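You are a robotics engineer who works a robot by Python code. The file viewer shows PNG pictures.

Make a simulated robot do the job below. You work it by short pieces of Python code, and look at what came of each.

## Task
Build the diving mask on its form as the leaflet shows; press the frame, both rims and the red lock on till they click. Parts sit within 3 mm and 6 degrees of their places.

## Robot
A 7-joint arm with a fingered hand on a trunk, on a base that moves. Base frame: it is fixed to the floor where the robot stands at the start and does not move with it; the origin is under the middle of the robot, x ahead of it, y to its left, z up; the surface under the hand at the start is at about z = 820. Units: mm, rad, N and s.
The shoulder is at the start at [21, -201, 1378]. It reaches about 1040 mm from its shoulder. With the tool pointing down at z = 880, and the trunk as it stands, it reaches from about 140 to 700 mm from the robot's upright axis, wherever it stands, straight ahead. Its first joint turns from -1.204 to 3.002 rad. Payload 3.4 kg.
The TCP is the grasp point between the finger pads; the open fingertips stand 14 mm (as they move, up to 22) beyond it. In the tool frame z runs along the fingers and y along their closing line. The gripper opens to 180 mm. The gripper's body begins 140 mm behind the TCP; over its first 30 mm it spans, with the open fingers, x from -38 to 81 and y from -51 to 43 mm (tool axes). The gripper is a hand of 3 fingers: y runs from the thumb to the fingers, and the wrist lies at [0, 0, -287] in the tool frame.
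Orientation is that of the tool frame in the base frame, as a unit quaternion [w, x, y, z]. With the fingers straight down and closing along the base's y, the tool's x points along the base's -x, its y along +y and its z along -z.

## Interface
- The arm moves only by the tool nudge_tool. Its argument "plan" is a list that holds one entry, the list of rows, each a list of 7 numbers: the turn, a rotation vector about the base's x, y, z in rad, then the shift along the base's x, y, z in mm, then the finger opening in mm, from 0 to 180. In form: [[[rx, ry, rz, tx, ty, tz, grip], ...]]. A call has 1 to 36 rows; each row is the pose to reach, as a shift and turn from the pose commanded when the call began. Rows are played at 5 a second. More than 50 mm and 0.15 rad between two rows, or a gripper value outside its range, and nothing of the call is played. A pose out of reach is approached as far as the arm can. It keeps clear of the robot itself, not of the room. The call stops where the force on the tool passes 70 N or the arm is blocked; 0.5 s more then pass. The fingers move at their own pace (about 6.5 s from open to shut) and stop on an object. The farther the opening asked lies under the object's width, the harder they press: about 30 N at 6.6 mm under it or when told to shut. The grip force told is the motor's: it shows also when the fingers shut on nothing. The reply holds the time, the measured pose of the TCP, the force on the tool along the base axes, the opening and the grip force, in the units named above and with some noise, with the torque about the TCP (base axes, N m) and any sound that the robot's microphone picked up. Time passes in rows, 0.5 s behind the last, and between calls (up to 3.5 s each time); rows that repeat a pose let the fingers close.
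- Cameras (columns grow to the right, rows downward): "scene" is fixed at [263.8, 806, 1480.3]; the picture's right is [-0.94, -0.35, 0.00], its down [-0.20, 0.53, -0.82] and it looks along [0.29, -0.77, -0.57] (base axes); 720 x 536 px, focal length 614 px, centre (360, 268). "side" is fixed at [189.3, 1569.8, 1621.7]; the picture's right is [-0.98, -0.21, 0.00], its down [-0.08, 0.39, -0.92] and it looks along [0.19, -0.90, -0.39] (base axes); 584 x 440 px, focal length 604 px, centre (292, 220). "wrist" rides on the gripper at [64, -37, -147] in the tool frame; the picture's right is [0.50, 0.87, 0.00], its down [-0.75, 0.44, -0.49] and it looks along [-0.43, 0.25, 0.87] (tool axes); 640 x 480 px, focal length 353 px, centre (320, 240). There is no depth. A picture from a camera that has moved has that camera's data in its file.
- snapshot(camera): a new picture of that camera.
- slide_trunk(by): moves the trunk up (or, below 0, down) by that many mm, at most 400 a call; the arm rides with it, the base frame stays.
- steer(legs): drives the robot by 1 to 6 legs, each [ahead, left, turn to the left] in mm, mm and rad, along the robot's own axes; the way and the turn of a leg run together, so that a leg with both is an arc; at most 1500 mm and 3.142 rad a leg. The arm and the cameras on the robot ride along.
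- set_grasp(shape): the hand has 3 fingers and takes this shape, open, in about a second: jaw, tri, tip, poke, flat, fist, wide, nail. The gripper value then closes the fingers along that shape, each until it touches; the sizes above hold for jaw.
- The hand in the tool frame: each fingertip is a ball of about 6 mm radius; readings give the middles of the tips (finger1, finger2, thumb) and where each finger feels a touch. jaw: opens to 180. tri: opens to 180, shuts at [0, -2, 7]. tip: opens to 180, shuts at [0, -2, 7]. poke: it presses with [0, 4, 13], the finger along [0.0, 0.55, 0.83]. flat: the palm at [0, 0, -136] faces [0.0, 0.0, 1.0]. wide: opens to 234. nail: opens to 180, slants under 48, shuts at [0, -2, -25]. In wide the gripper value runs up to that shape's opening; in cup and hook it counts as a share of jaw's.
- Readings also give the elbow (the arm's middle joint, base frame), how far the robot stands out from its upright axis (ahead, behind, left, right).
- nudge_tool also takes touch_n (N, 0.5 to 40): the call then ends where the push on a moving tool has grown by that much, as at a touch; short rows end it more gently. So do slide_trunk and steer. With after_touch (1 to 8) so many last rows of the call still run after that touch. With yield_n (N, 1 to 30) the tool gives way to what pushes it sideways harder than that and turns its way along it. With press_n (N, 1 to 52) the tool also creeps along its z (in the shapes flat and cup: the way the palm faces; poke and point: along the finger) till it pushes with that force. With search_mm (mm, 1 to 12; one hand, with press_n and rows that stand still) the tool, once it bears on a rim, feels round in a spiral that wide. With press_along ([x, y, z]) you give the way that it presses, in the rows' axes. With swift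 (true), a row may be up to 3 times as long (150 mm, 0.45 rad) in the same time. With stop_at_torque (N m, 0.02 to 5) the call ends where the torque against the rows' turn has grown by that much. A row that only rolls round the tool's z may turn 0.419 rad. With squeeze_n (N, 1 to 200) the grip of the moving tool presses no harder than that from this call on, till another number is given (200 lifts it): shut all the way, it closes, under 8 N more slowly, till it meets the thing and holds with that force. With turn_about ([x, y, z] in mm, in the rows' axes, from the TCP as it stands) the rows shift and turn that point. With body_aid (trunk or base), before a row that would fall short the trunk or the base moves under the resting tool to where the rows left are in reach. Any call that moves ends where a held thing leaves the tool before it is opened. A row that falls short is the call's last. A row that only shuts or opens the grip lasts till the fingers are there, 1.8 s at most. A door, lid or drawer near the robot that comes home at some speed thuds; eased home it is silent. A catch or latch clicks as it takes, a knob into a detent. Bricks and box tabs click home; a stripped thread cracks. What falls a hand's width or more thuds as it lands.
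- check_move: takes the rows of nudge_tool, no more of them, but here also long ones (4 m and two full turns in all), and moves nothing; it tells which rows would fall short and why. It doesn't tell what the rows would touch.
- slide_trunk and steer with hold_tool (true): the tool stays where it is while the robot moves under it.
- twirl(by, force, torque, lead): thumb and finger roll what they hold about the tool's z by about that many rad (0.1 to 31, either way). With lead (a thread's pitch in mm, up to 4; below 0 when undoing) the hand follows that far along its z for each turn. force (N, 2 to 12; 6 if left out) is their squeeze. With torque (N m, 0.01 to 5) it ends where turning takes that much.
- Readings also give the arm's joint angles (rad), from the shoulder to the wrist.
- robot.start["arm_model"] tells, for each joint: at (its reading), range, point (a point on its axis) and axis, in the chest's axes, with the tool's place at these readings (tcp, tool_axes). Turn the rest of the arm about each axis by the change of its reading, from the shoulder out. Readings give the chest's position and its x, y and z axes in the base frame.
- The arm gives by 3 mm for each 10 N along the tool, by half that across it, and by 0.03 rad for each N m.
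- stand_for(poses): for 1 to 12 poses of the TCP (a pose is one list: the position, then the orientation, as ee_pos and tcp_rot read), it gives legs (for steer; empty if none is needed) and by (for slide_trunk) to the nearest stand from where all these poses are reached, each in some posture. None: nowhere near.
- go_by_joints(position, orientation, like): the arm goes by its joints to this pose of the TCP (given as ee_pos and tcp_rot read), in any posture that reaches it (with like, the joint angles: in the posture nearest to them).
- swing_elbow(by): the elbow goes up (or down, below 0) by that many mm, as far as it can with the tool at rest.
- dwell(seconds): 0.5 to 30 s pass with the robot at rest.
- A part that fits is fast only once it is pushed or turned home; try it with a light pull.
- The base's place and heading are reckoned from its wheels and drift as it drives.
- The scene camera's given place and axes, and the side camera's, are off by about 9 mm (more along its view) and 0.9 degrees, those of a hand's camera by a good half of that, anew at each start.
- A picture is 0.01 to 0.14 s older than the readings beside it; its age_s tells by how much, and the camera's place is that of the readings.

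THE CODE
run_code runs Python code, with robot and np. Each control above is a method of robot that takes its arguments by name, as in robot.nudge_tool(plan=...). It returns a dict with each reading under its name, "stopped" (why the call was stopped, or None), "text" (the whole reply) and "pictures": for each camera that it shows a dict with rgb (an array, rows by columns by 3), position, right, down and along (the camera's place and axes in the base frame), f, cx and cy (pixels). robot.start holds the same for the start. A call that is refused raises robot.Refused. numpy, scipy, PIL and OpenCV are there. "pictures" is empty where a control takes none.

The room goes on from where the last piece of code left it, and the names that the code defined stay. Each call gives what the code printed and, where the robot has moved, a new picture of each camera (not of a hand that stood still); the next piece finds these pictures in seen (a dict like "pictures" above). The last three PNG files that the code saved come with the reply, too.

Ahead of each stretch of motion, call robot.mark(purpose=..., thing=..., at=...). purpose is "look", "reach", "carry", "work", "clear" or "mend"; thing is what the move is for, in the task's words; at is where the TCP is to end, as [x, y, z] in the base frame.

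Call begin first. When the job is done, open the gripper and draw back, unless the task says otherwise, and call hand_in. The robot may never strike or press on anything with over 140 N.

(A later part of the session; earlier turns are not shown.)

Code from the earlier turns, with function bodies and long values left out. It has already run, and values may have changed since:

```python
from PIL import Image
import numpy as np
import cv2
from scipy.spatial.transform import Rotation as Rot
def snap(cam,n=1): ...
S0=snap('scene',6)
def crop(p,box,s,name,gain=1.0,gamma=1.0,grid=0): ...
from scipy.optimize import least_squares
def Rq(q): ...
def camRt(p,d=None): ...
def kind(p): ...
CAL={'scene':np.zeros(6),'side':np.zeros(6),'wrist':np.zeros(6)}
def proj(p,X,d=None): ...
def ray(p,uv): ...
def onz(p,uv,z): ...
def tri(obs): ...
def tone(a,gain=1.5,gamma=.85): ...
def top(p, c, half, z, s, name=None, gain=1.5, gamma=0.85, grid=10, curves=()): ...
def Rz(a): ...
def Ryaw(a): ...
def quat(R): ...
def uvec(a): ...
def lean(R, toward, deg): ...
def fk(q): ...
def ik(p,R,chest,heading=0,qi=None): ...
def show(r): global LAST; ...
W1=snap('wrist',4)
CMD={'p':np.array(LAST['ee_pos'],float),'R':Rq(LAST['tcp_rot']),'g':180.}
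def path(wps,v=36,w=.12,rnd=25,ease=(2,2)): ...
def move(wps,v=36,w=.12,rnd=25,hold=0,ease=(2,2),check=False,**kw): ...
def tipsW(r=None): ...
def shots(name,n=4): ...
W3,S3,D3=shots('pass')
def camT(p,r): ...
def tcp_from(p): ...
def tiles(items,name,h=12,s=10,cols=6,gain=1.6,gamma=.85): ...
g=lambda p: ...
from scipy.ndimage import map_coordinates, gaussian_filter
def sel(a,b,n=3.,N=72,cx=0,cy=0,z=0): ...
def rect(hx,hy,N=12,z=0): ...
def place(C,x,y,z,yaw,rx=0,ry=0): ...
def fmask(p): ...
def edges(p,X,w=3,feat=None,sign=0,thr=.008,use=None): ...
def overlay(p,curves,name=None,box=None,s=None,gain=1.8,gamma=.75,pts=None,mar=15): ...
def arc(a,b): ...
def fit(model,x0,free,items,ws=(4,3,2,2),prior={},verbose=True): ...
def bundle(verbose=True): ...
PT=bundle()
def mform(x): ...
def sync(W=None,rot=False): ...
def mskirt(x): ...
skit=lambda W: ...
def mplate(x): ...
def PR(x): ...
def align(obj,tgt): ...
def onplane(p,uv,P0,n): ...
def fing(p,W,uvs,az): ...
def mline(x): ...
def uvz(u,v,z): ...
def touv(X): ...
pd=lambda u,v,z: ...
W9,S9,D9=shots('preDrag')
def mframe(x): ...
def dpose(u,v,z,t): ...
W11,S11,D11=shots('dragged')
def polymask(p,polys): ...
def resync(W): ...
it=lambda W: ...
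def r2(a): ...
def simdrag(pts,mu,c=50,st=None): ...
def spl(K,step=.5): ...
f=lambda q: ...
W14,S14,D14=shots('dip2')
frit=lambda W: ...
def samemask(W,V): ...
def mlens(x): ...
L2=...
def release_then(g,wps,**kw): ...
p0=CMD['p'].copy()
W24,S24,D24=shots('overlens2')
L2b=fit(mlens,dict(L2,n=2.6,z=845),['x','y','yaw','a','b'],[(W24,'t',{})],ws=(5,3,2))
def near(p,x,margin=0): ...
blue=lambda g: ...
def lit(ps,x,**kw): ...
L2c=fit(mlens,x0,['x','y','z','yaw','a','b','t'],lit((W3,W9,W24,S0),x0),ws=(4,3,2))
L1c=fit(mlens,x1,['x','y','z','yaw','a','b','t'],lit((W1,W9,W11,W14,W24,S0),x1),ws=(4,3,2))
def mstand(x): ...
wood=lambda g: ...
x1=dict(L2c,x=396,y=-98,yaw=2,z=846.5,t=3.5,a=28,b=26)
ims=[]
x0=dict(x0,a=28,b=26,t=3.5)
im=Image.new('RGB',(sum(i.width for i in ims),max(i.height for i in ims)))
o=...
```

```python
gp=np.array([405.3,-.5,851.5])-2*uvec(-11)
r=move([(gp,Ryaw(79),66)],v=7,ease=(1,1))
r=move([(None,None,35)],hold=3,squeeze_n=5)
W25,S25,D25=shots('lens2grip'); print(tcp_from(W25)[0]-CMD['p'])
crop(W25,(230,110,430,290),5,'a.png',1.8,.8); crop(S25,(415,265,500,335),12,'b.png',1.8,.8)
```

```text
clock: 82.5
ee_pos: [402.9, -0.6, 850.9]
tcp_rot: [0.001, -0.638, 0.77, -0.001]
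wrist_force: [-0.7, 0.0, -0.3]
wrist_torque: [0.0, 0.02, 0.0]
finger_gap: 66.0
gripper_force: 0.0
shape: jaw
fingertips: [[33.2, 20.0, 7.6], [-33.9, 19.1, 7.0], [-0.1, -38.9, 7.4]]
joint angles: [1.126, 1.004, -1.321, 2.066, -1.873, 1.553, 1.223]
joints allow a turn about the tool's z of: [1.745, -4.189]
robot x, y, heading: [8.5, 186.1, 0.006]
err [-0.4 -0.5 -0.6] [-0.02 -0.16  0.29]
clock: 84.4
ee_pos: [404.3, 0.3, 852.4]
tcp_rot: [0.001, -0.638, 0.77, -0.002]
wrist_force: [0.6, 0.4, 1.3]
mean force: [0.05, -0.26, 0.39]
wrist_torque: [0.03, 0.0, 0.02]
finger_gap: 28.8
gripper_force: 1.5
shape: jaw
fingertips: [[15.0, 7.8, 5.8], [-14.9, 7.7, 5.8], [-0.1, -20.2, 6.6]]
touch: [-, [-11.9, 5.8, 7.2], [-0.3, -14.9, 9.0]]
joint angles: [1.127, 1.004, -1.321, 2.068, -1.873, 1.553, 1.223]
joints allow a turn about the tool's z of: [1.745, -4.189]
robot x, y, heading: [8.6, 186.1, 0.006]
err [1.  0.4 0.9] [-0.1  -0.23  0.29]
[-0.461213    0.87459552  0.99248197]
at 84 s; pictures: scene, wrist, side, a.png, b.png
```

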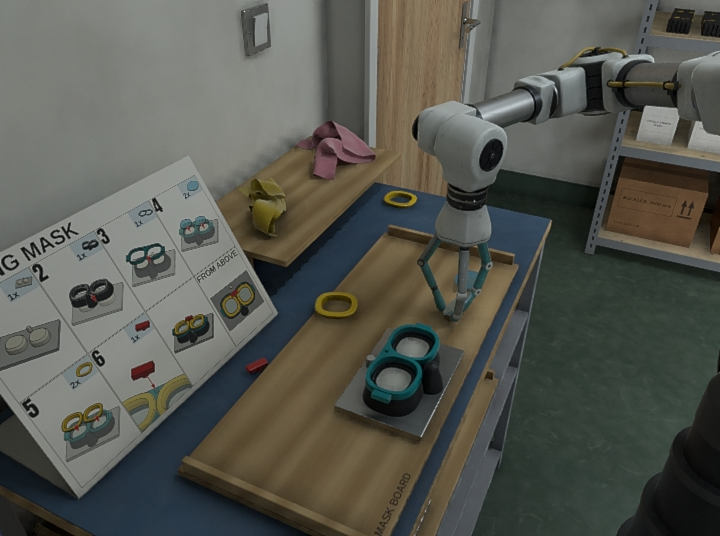

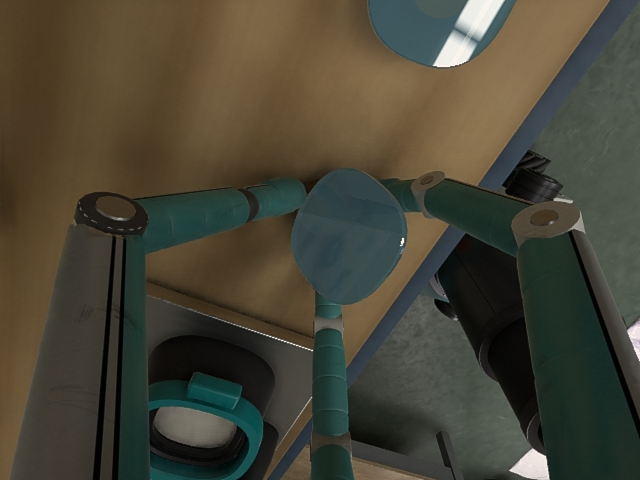

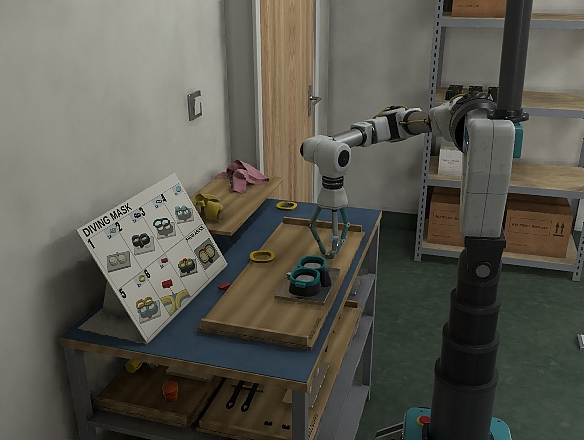

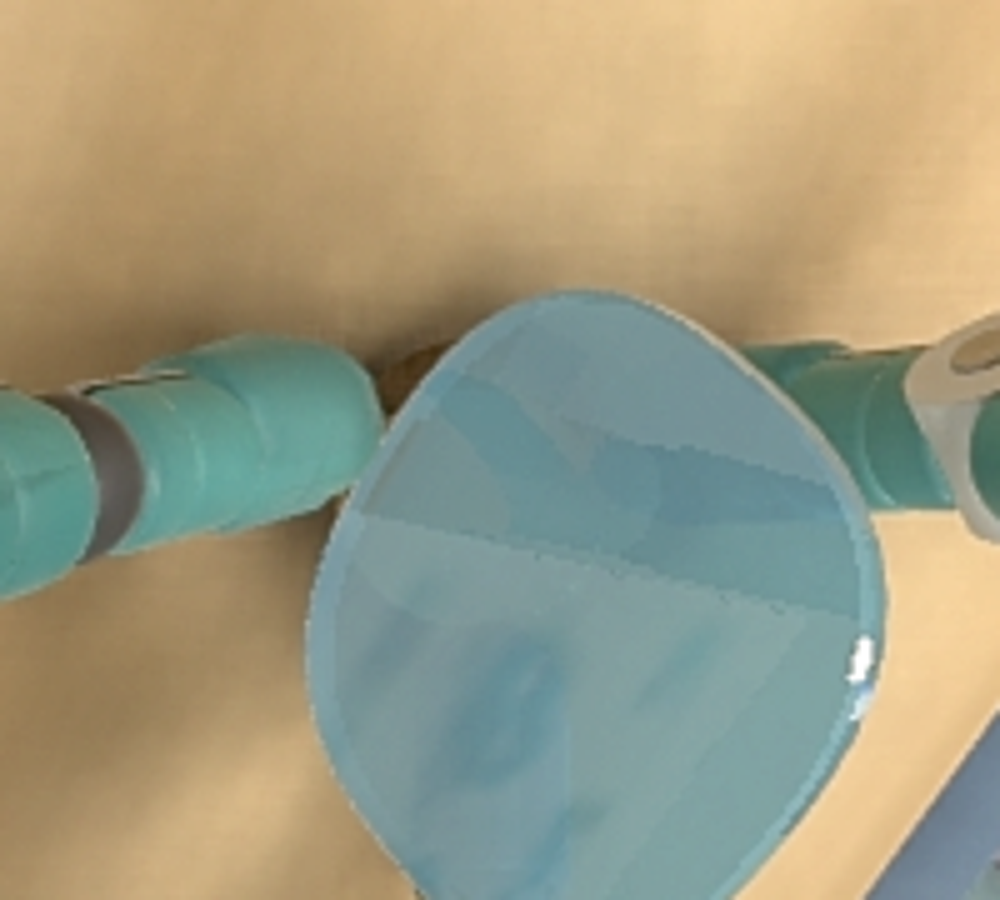

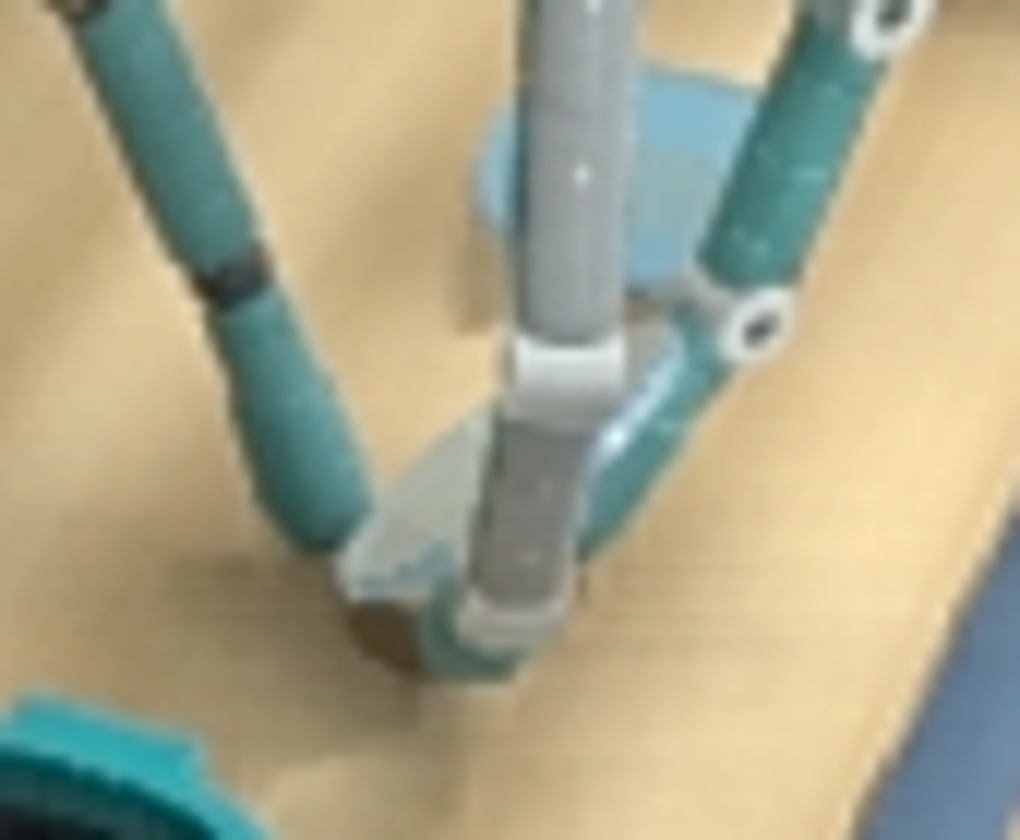

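```python
pix=np.array([(570,290),(480,330),(390,430),(335,520),(307,650),(325,760),(400,875),(750,355),(840,470),(886,600),(862,730),(790,830)])/5+[230,110]
pix=np.r_[pix,[(343,304),(325,298),(362,298)]]
def silres(v,p,pix):
    x=dict(x=v[0],y=v[1],z=v[2],yaw=v[3],rx=v[4],ry=v[5],a=28,b=26,t=4); C=mlens(x); U=proj(p,np.r_[C['t'],C['b']]).astype(np.float32)
    from scipy.spatial import ConvexHull
    E=ConvexHull(proj(p,np.r_[C['t'],C['b']])).equations
    return (pix@E[:,:2].T+E[:,2]).max(1)
spx=np.array([(336,575),(375,515),(490,400),(675,322),(687,360),(610,470),(380,598)])/12+[415,265]
s=least_squares(lambda v:np.r_[silres(v,W25,pix),.5*silres(v,S25,spx)],[398,0,860,-11,0,38]); print(s.x.round(1),s.fun.round(1))
LT=dict(zip(['x','y','z','yaw','rx','ry'],s.x),a=28,b=26,t=4); C=mlens(LT); print(C['b'][C['b'][:,2].argmin()])
st=[sel(12,12,2,cx=405.5,cy=-.7,z=z) for z in(832,844)]
overlay(W25,list(C.values())+st,'a.png'); overlay(S25,list(C.values())+st,'b.png'); overlay(D25,list(C.values())+st,'c.png')
```

```text
[398.   -0.1 864.1 -15.9   8.   45. ] [ 0.2  0.1  0.1 -0.1 -0.6  0.8  0.4  0.9 -0.7 -0.3  0.3 -0.   0.4 -0.6 -0.1 -0.1 -0.4 -0.3  0.1  0.3  0.6  0. ]
[413.97501477   1.33173467 842.46155923]
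at 84 s; pictures: a.png, b.png, c.png
```

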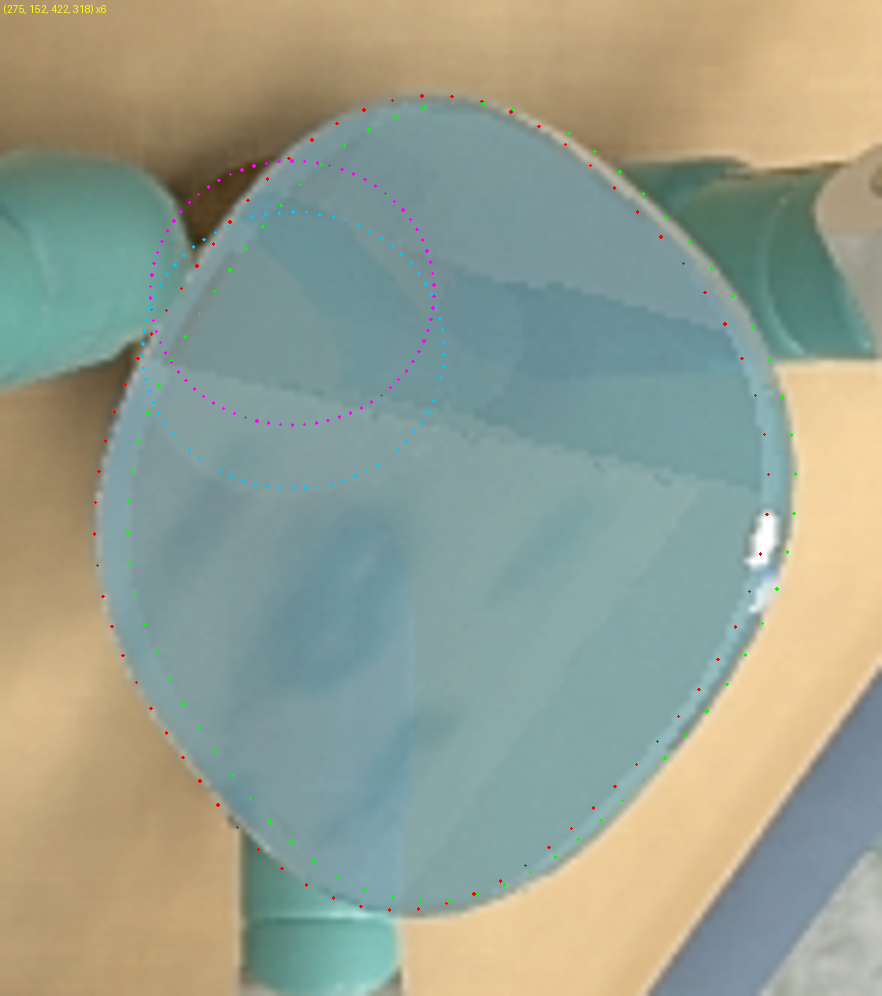

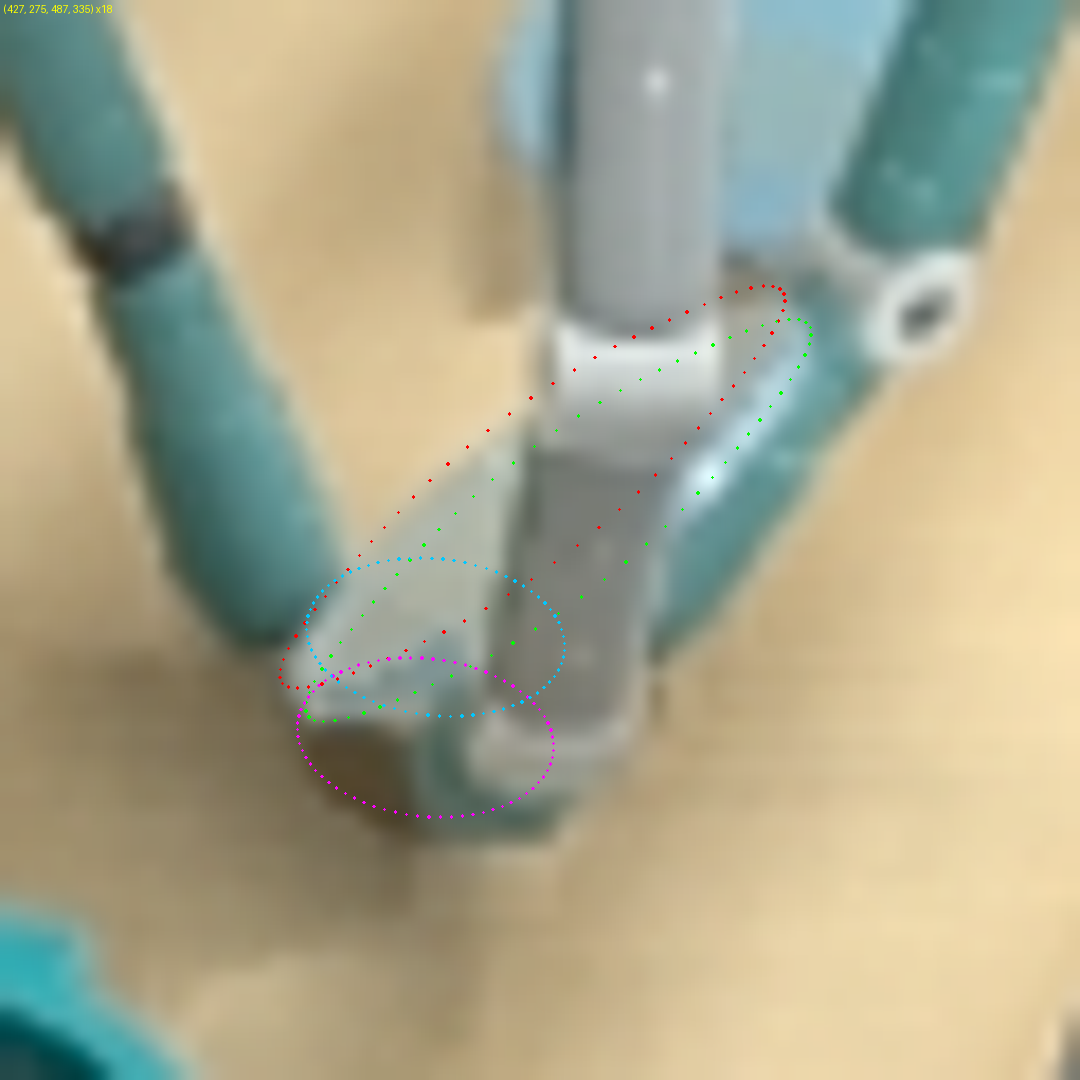

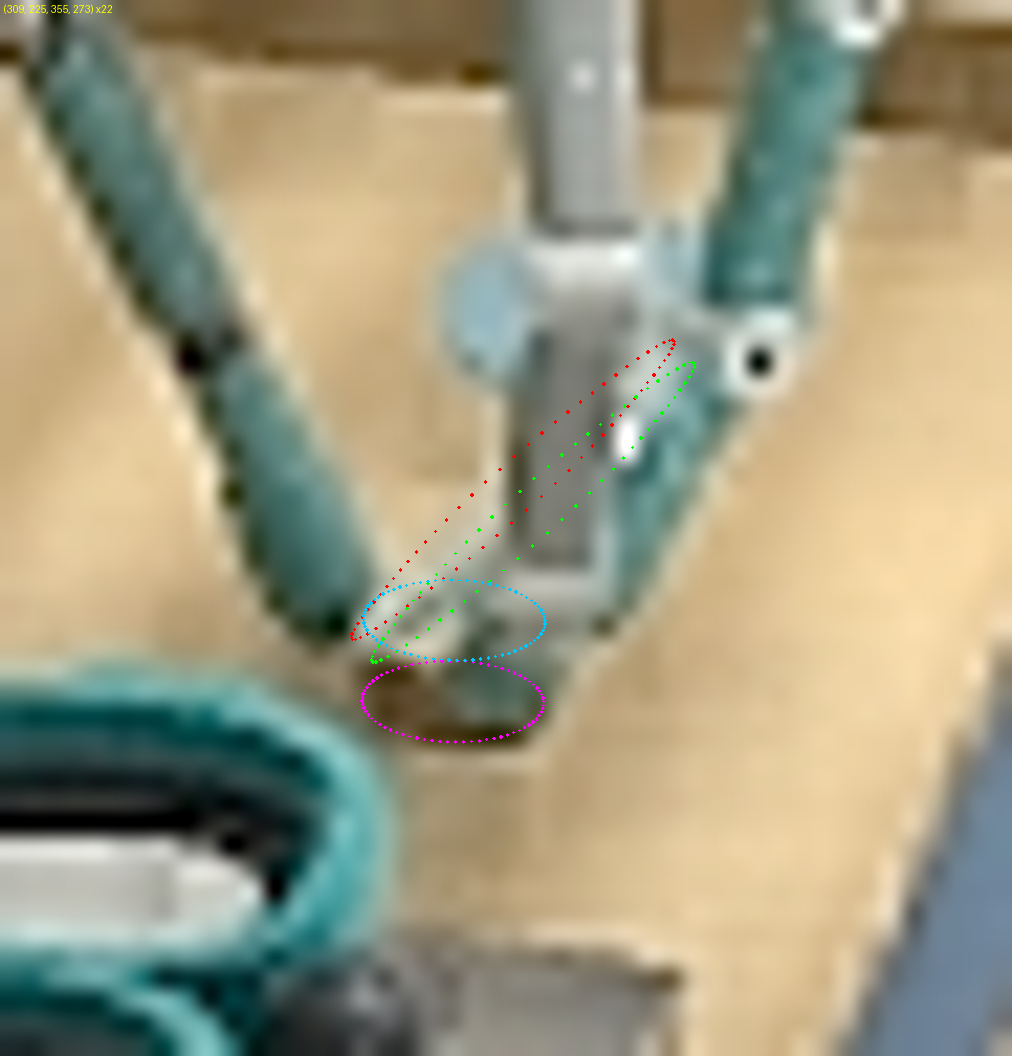

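```python
ex=uvec(-11)
robot.mark(purpose='mend',thing='first lens: ease it back onto its stand',at=(CMD['p']+8*ex).tolist())
CMD['g']=36
r=move([(CMD['p']+7*ex,None,42)],v=2.4,ease=(0,0))
W26,S26,D26=shots('mend1')
def lenspix(p,box):
    a=gaussian_filter(p['rgb'].astype(float),(.7,.7,0)); m=((a[...,2]>a[...,1]*.99)&(a[...,2]>a[...,0]*1.1)&(a[...,0]>a[...,1]*.55))|(a.min(-1)>200)
    M=np.zeros(m.shape,np.uint8); M[box[1]:box[3],box[0]:box[2]]=m[box[1]:box[3],box[0]:box[2]]
    M=cv2.morphologyEx(cv2.morphologyEx(M,cv2.MORPH_CLOSE,np.ones((3,3),np.uint8)),cv2.MORPH_OPEN,np.ones((5,5),np.uint8))
    c=max(cv2.findContours(M,cv2.RETR_EXTERNAL,cv2.CHAIN_APPROX_NONE)[0],key=cv2.contourArea); return cv2.convexHull(c)[:,0]+.5
crop(W26,(240,130,440,320),5,'a.png',1.8,.8,10); crop(S26,(415,265,500,335),12,'b.png',1.8,.8)
```

```text
clock: 85.6
ee_pos: [409.6, -1.1, 850.8]
tcp_rot: [0.001, -0.638, 0.77, -0.002]
wrist_force: [0.3, 0.1, 0.0]
wrist_torque: [-0.02, 0.02, 0.02]
finger_gap: 43.6
gripper_force: 0.1
shape: jaw
fingertips: [[24.7, 14.2, 7.3], [-24.0, 13.4, 7.3], [-0.1, -26.7, 6.3]]
joint angles: [1.129, 0.998, -1.319, 2.046, -1.871, 1.553, 1.208]
joints allow a turn about the tool's z of: [1.745, -4.189]
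robot x, y, heading: [8.5, 186.1, 0.006]
err [-0.6  0.4 -0.7] [-0.1  -0.23  0.29]
at 86 s; pictures: scene, wrist, side, a.png, b.png
```

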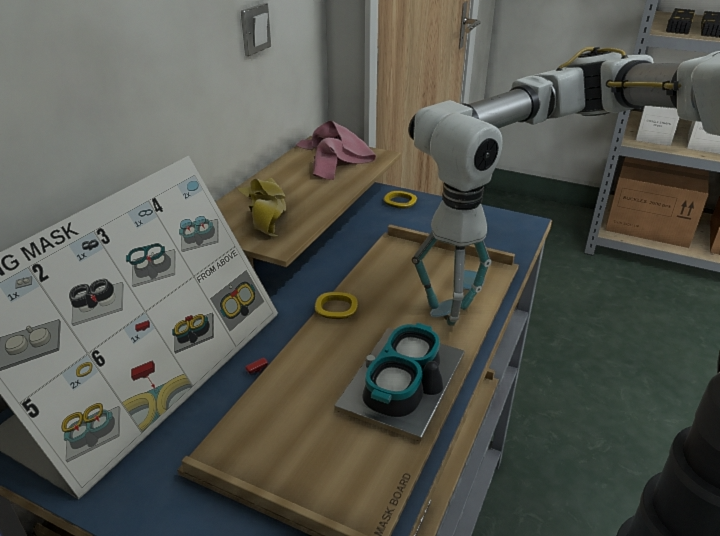

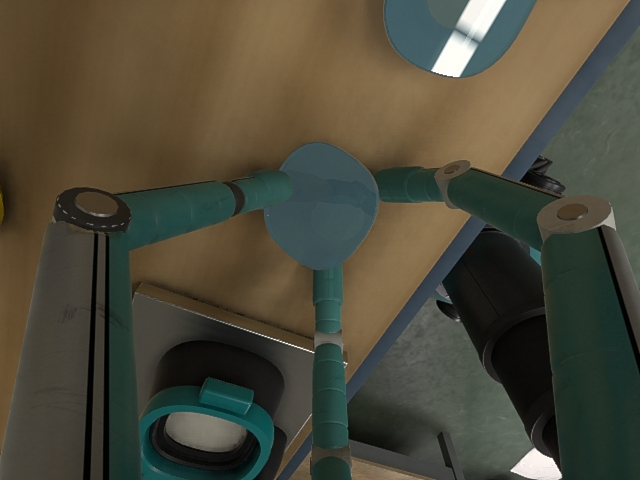

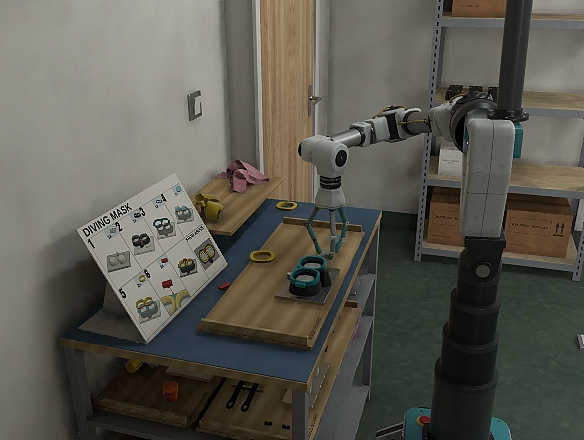

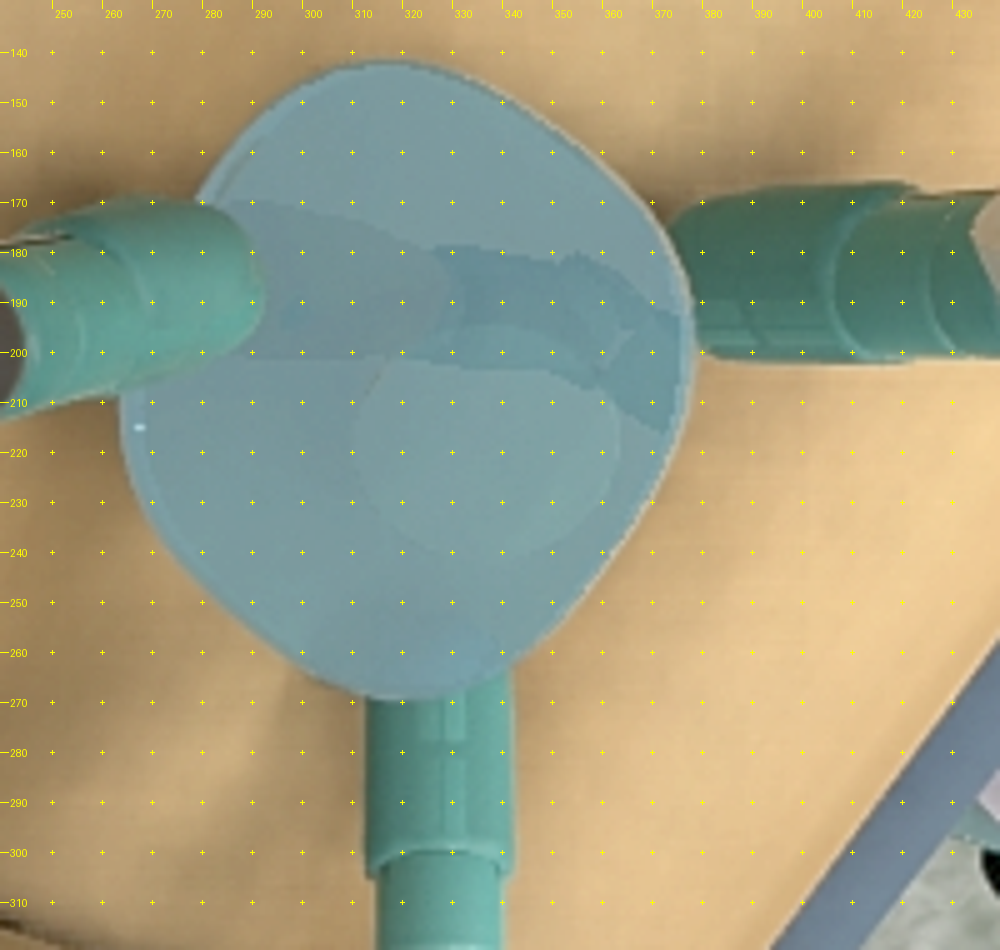

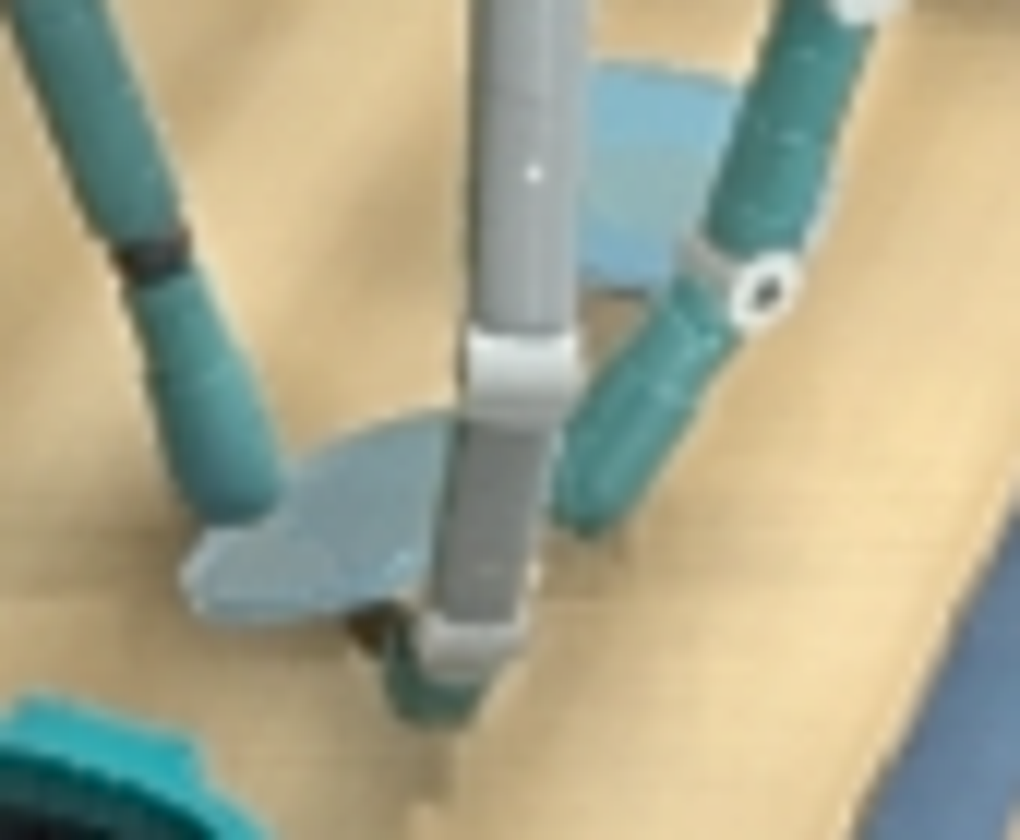

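```python
pix=np.array([(385,59),(300,85),(240,135),(195,195),(119,420),(135,500),(200,585),(290,660),(350,691),(400,700),(500,675),(600,575),(670,450),(697,340),(668,230),(600,160),(480,80)])/5+[240,130]
spx=np.array([(180,575),(205,530),(290,460),(370,422),(445,410),(235,625),(320,616),(390,595)])/12+[415,265]
s=least_squares(lambda v:np.r_[silres(v,W26,pix),.5*silres(v,S26,spx)],[418,-3,845,-11,0,25]); print(s.x.round(1),s.fun.round(1))
LT=dict(zip(['x','y','z','yaw','rx','ry'],s.x),a=28,b=26,t=4); C=mlens(LT); print(C['b'][C['b'][:,2].argmin()],C['b'][C['b'][:,2].argmax()],(C['t'].mean(0)+C['b'].mean(0))/2)
P_,R_=tcp_from(W26); T=P_+np.array(LAST['fingertips'])@R_.T; print(T)
p,R=PR(LT); print('tips in lens frame',((T-p)@R).round(1))
st=[sel(12,12,2,cx=405.5,cy=-.7,z=z) for z in(832,842)]
print('stand edge in lens frame',((st[1]-p)@R)[((st[1]-p)@R)[:,2].argmax()])
overlay(W26,list(C.values())+st+[T],'a.png'); overlay(S26,list(C.values())+st+[T],'b.png'); overlay(D26,list(C.values())+st+[T],'c.png')
```

```text
[417.6  -4.5 847.   -8.1   9.6  29.4] [ 0.4 -0.3 -0.2  0.3  0.3  0.3 -0.6  0.   0.3  0.2  0.7 -0.  -0.6  0.1  0.3 -0.5  0.6 -0.3 -0.2 -0.2 -0.1 -0.3  0.2  0.4  0.3]
[435.88607977 -15.47840706 829.84045724] [395.34634995   7.67171817 857.21715433] [416.59351068  -4.22100026 845.24461104]
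[[391.80768707 -22.35588406 843.83869875]
 [401.77263482  25.32039735 843.88226018]
 [436.64482877  -5.70968514 845.01546308]]
tips in lens frame [[-18.8 -22.  -12.4]
 [-14.9  26.5 -15.1]
 [ 17.4   1.8   7.8]]
stand edge in lens frame [ 1.85584669 -0.82981776 -4.60160009]
at 86 s; pictures: a.png, b.png, c.png
```

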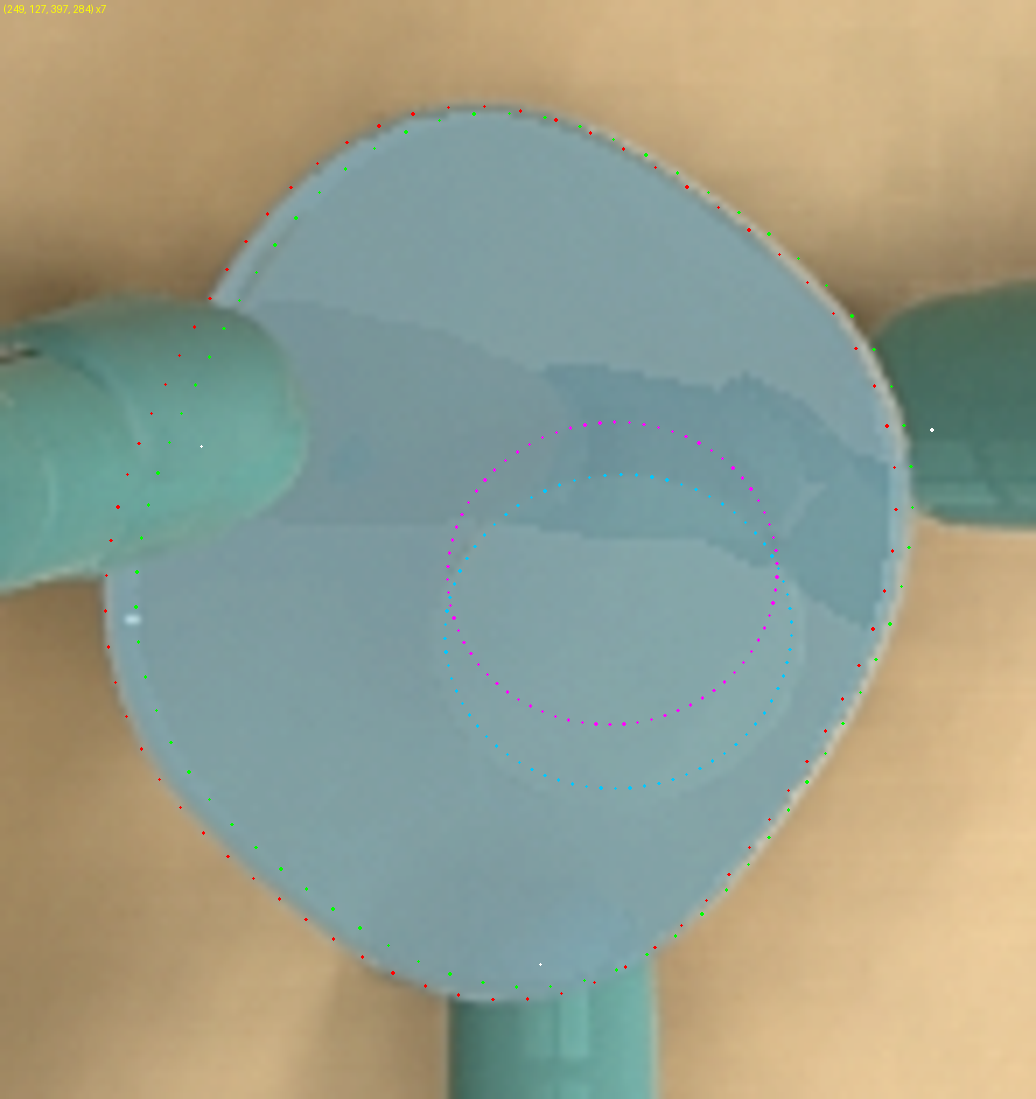

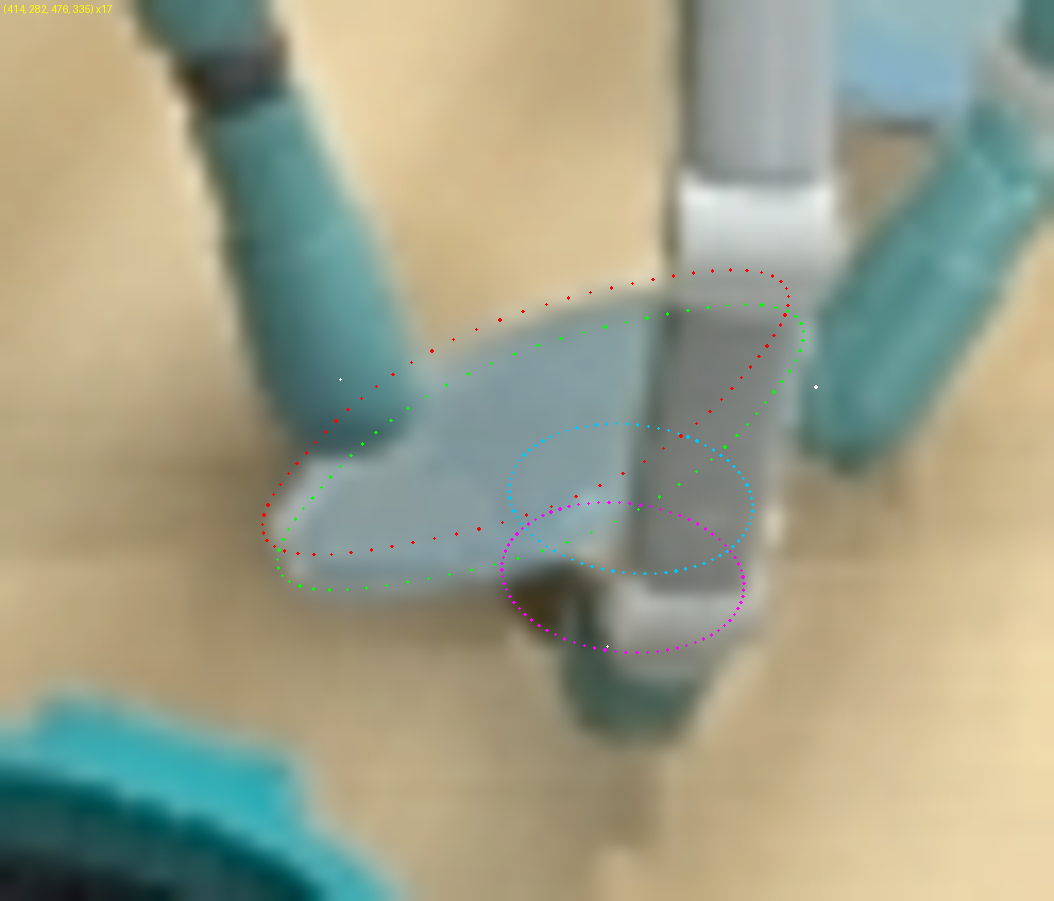

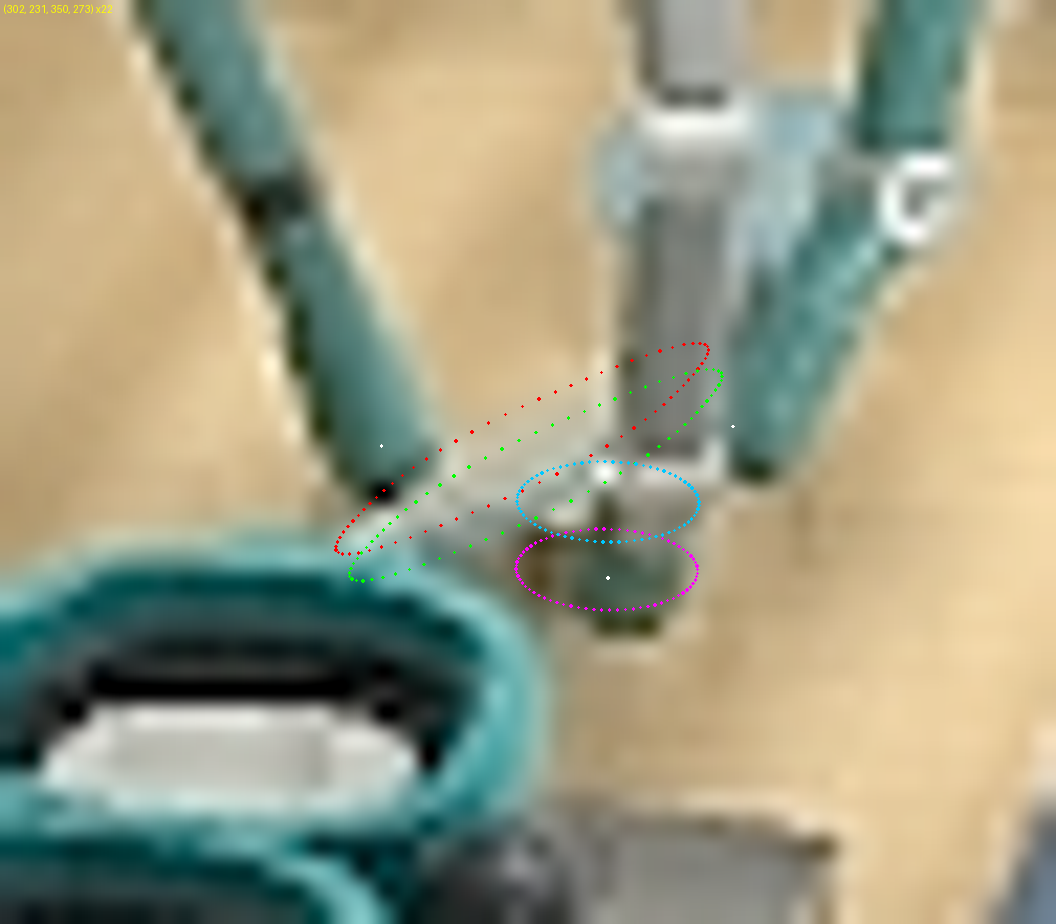

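```python
r=move([(CMD['p']+[0,0,2],None,82)],v=1,ease=(0,0),hold=4)
W27,S27,D27=shots('mend2')
crop(W27,(220,110,440,320),5,'a.png',1.8,.8,10); crop(S27,(410,265,500,335),12,'b.png',1.8,.8)
```

```text
clock: 86.9
ee_pos: [410.8, -0.8, 852.6]
tcp_rot: [0.001, -0.638, 0.77, -0.002]
wrist_force: [-0.7, 0.9, 0.0]
mean force: [-0.21, 0.24, 0.01]
wrist_torque: [-0.03, 0.02, 0.01]
finger_gap: 81.2
gripper_force: 0.0
shape: jaw
fingertips: [[40.9, 23.8, 6.2], [-41.2, 24.4, 6.2], [0.3, -47.5, 7.9]]
joint angles: [1.131, 0.998, -1.318, 2.046, -1.868, 1.557, 1.206]
joints allow a turn about the tool's z of: [1.745, -4.189]
robot x, y, heading: [8.6, 186.1, 0.006]
err [ 0.6  0.7 -0.9] [-0.1  -0.23  0.29]
at 87 s; pictures: scene, wrist, side, a.png, b.png
```

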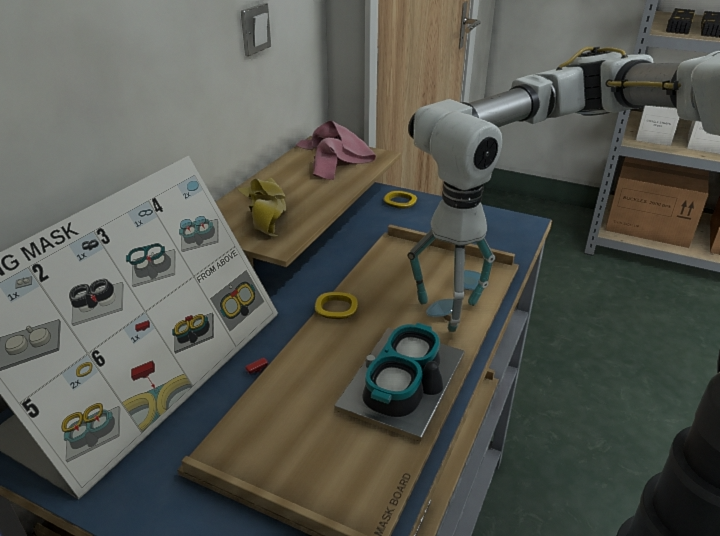

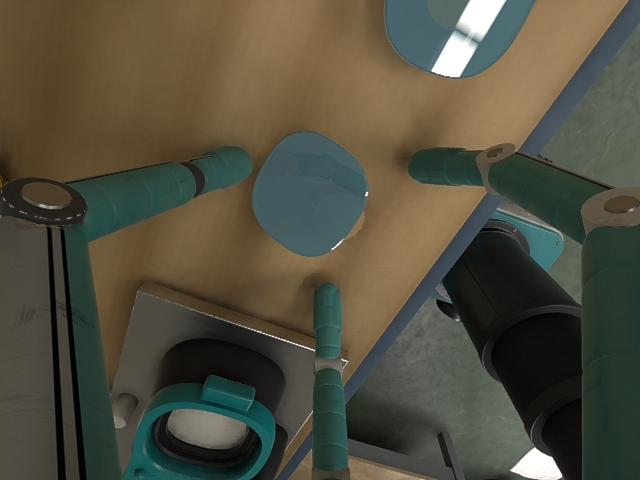

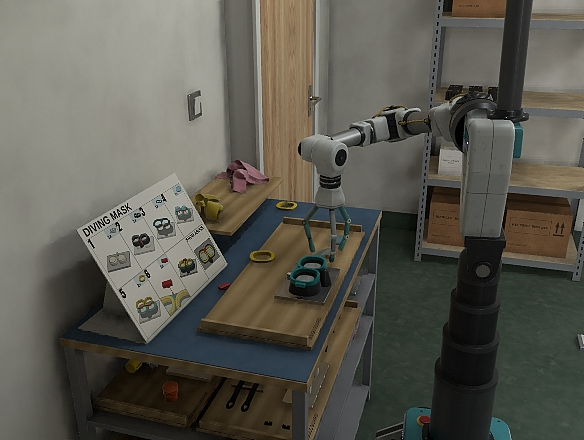

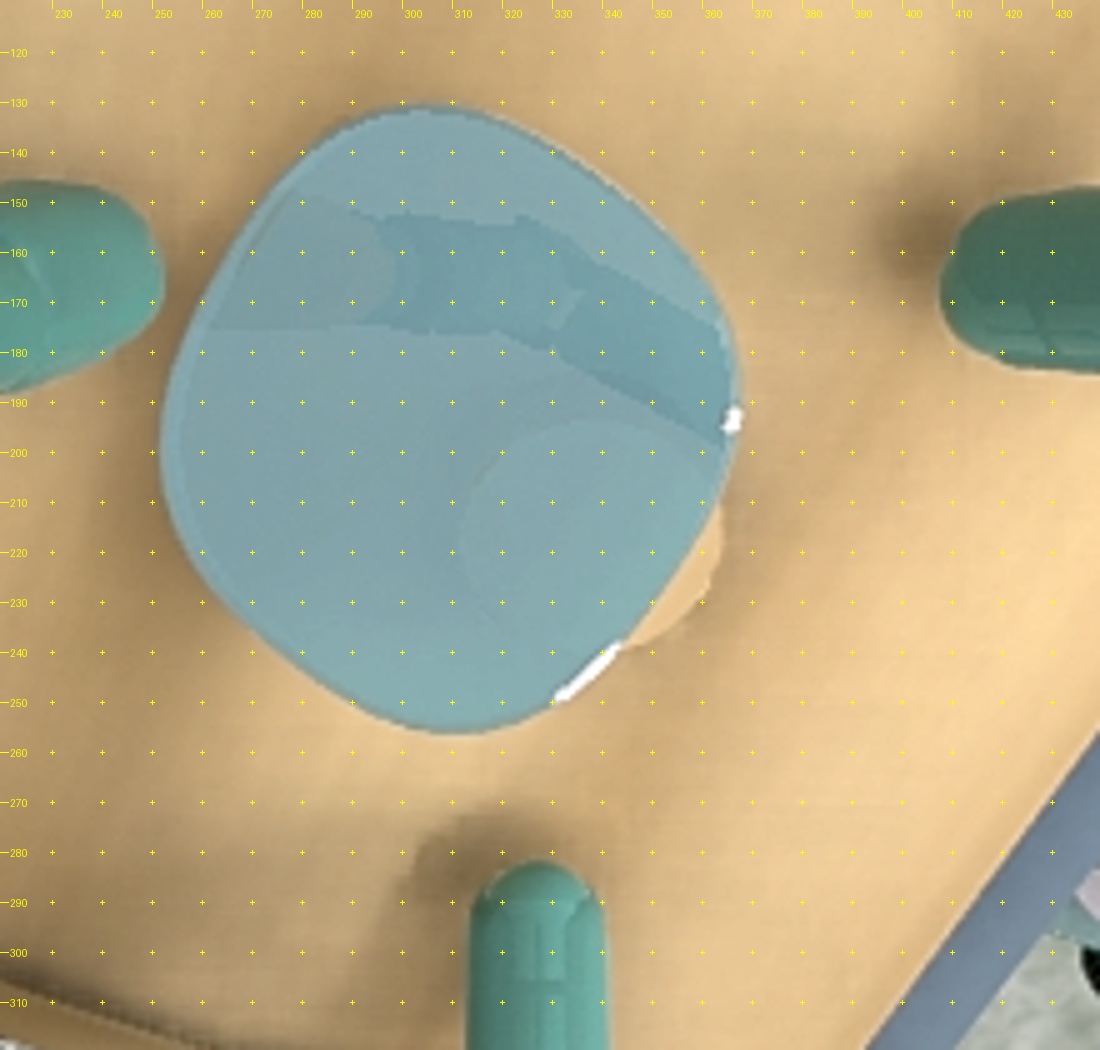

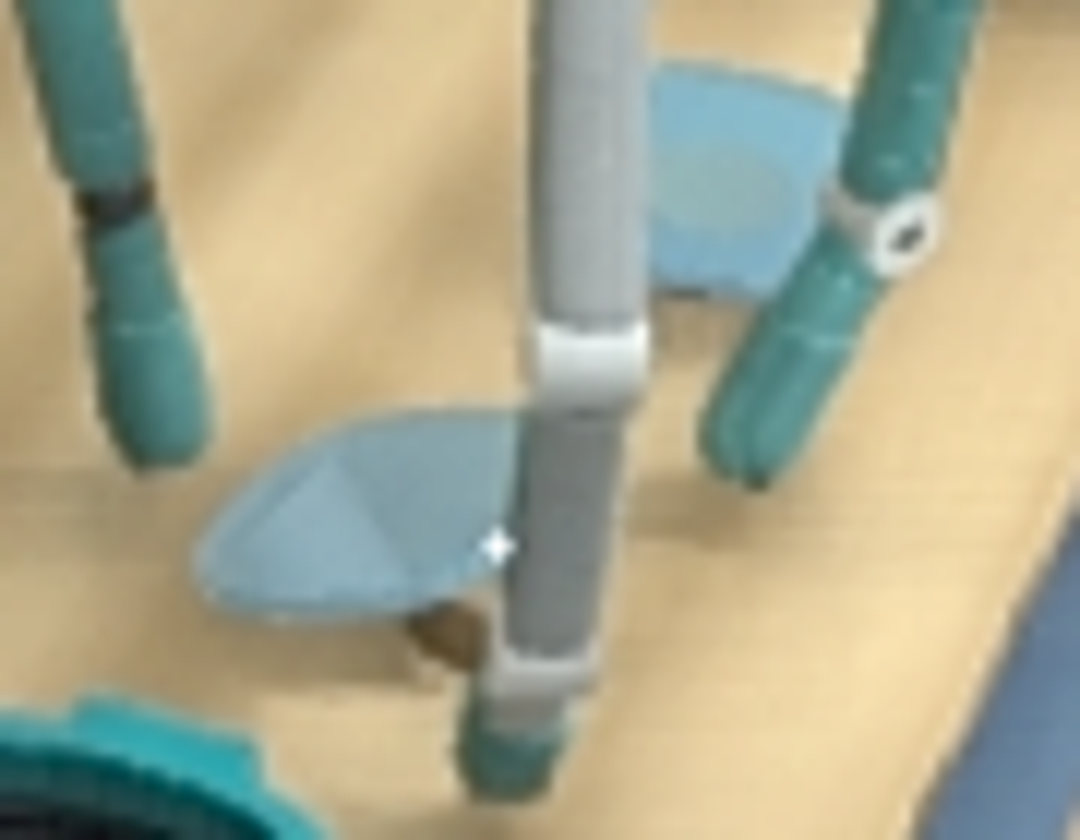

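```python
pix=np.array([(420,103),(345,122),(270,185),(200,300),(160,450),(185,555),(260,640),(360,705),(455,735),(540,710),(700,540),(742,390),(715,290),(640,200),(520,125)])/5+[220,110]
spx=np.array([(190,565),(225,505),(300,440),(360,415),(470,405),(215,603),(310,622),(400,608),(480,582)])/12+[410,265]
s=least_squares(lambda v:np.r_[silres(v,W27,pix),.7*silres(v[:6]+np.r_[v[6:],0,0,0,0],S27,spx),v[6:]/3],[421,-6,845,-11,8,25,0,0]); print(s.x.round(1),s.fun.round(1))
LT=dict(zip(['x','y','z','yaw','rx','ry'],s.x),a=28,b=26,t=4); C=mlens(LT); print(C['b'][C['b'][:,2].argmin()],C['b'][C['b'][:,2].argmax()],(C['t'].mean(0)+C['b'].mean(0))/2)
p,R=PR(LT); print('normal',R[:,2],np.degrees(np.arccos(R[2,2])),np.degrees(np.arctan2(R[1,2],R[0,2])))
for z in(842,844):
    ST=fit(mstand,dict(x=405,y=-.5,z=z,r=12.5),['x','y','r'],[(W27,'s',dict(thr=.003))],ws=(4,3,2))
    e=(mstand(ST)['s']-p)@R; print(z,e[e[:,2].argmax()])
P_,R_=tcp_from(W27); T=P_+np.array(LAST['fingertips'])@R_.T; print(P_,T)
overlay(W27,list(C.values())+[mstand(ST)['s'],T],'a.png'); overlay(S27,list(C.values())+[mstand(ST)['s'],T],'b.png')
```

```text
[423.9  -6.7 845.6 -11.3   6.6  21.7  -1.5   2.1] [ 0.4  0.3  0.2  0.  -0.2  0.3  0.2 -0.5  0.4 -0.2  0.8 -0.1 -0.5  0.1 -0.1  0.2 -0.2 -0.1 -0.1 -0.4 -0.1  0.3 -0.1  0.1 -0.5  0.7]
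[444.38359222 -17.51164253 831.77968261] [400.48606502   4.911381   852.02424269] [423.17139112  -6.52465907 843.7477857 ]
normal [ 0.36828125 -0.11226415  0.92291152] 22.6444914542857 -16.952933549915745
{'x': 404.93, 'y': 0.32, 'r': 12.86} n [64] med 0.27
842 [-5.22440082  2.19562074 -6.15294751]
{'x': 405.35, 'y': -0.53, 'r': 12.69} n [64] med 0.27
844 [-5.61035054  1.52985187 -4.11872503]
[410.87602492  -1.10216882 854.185572  ] [[379.83722588 -36.7953375  847.83887196]
 [394.69100711  43.95198509 847.90796039]
 [457.50863826 -10.33182771 846.50684858]]
at 87 s; pictures: a.png, b.png
```

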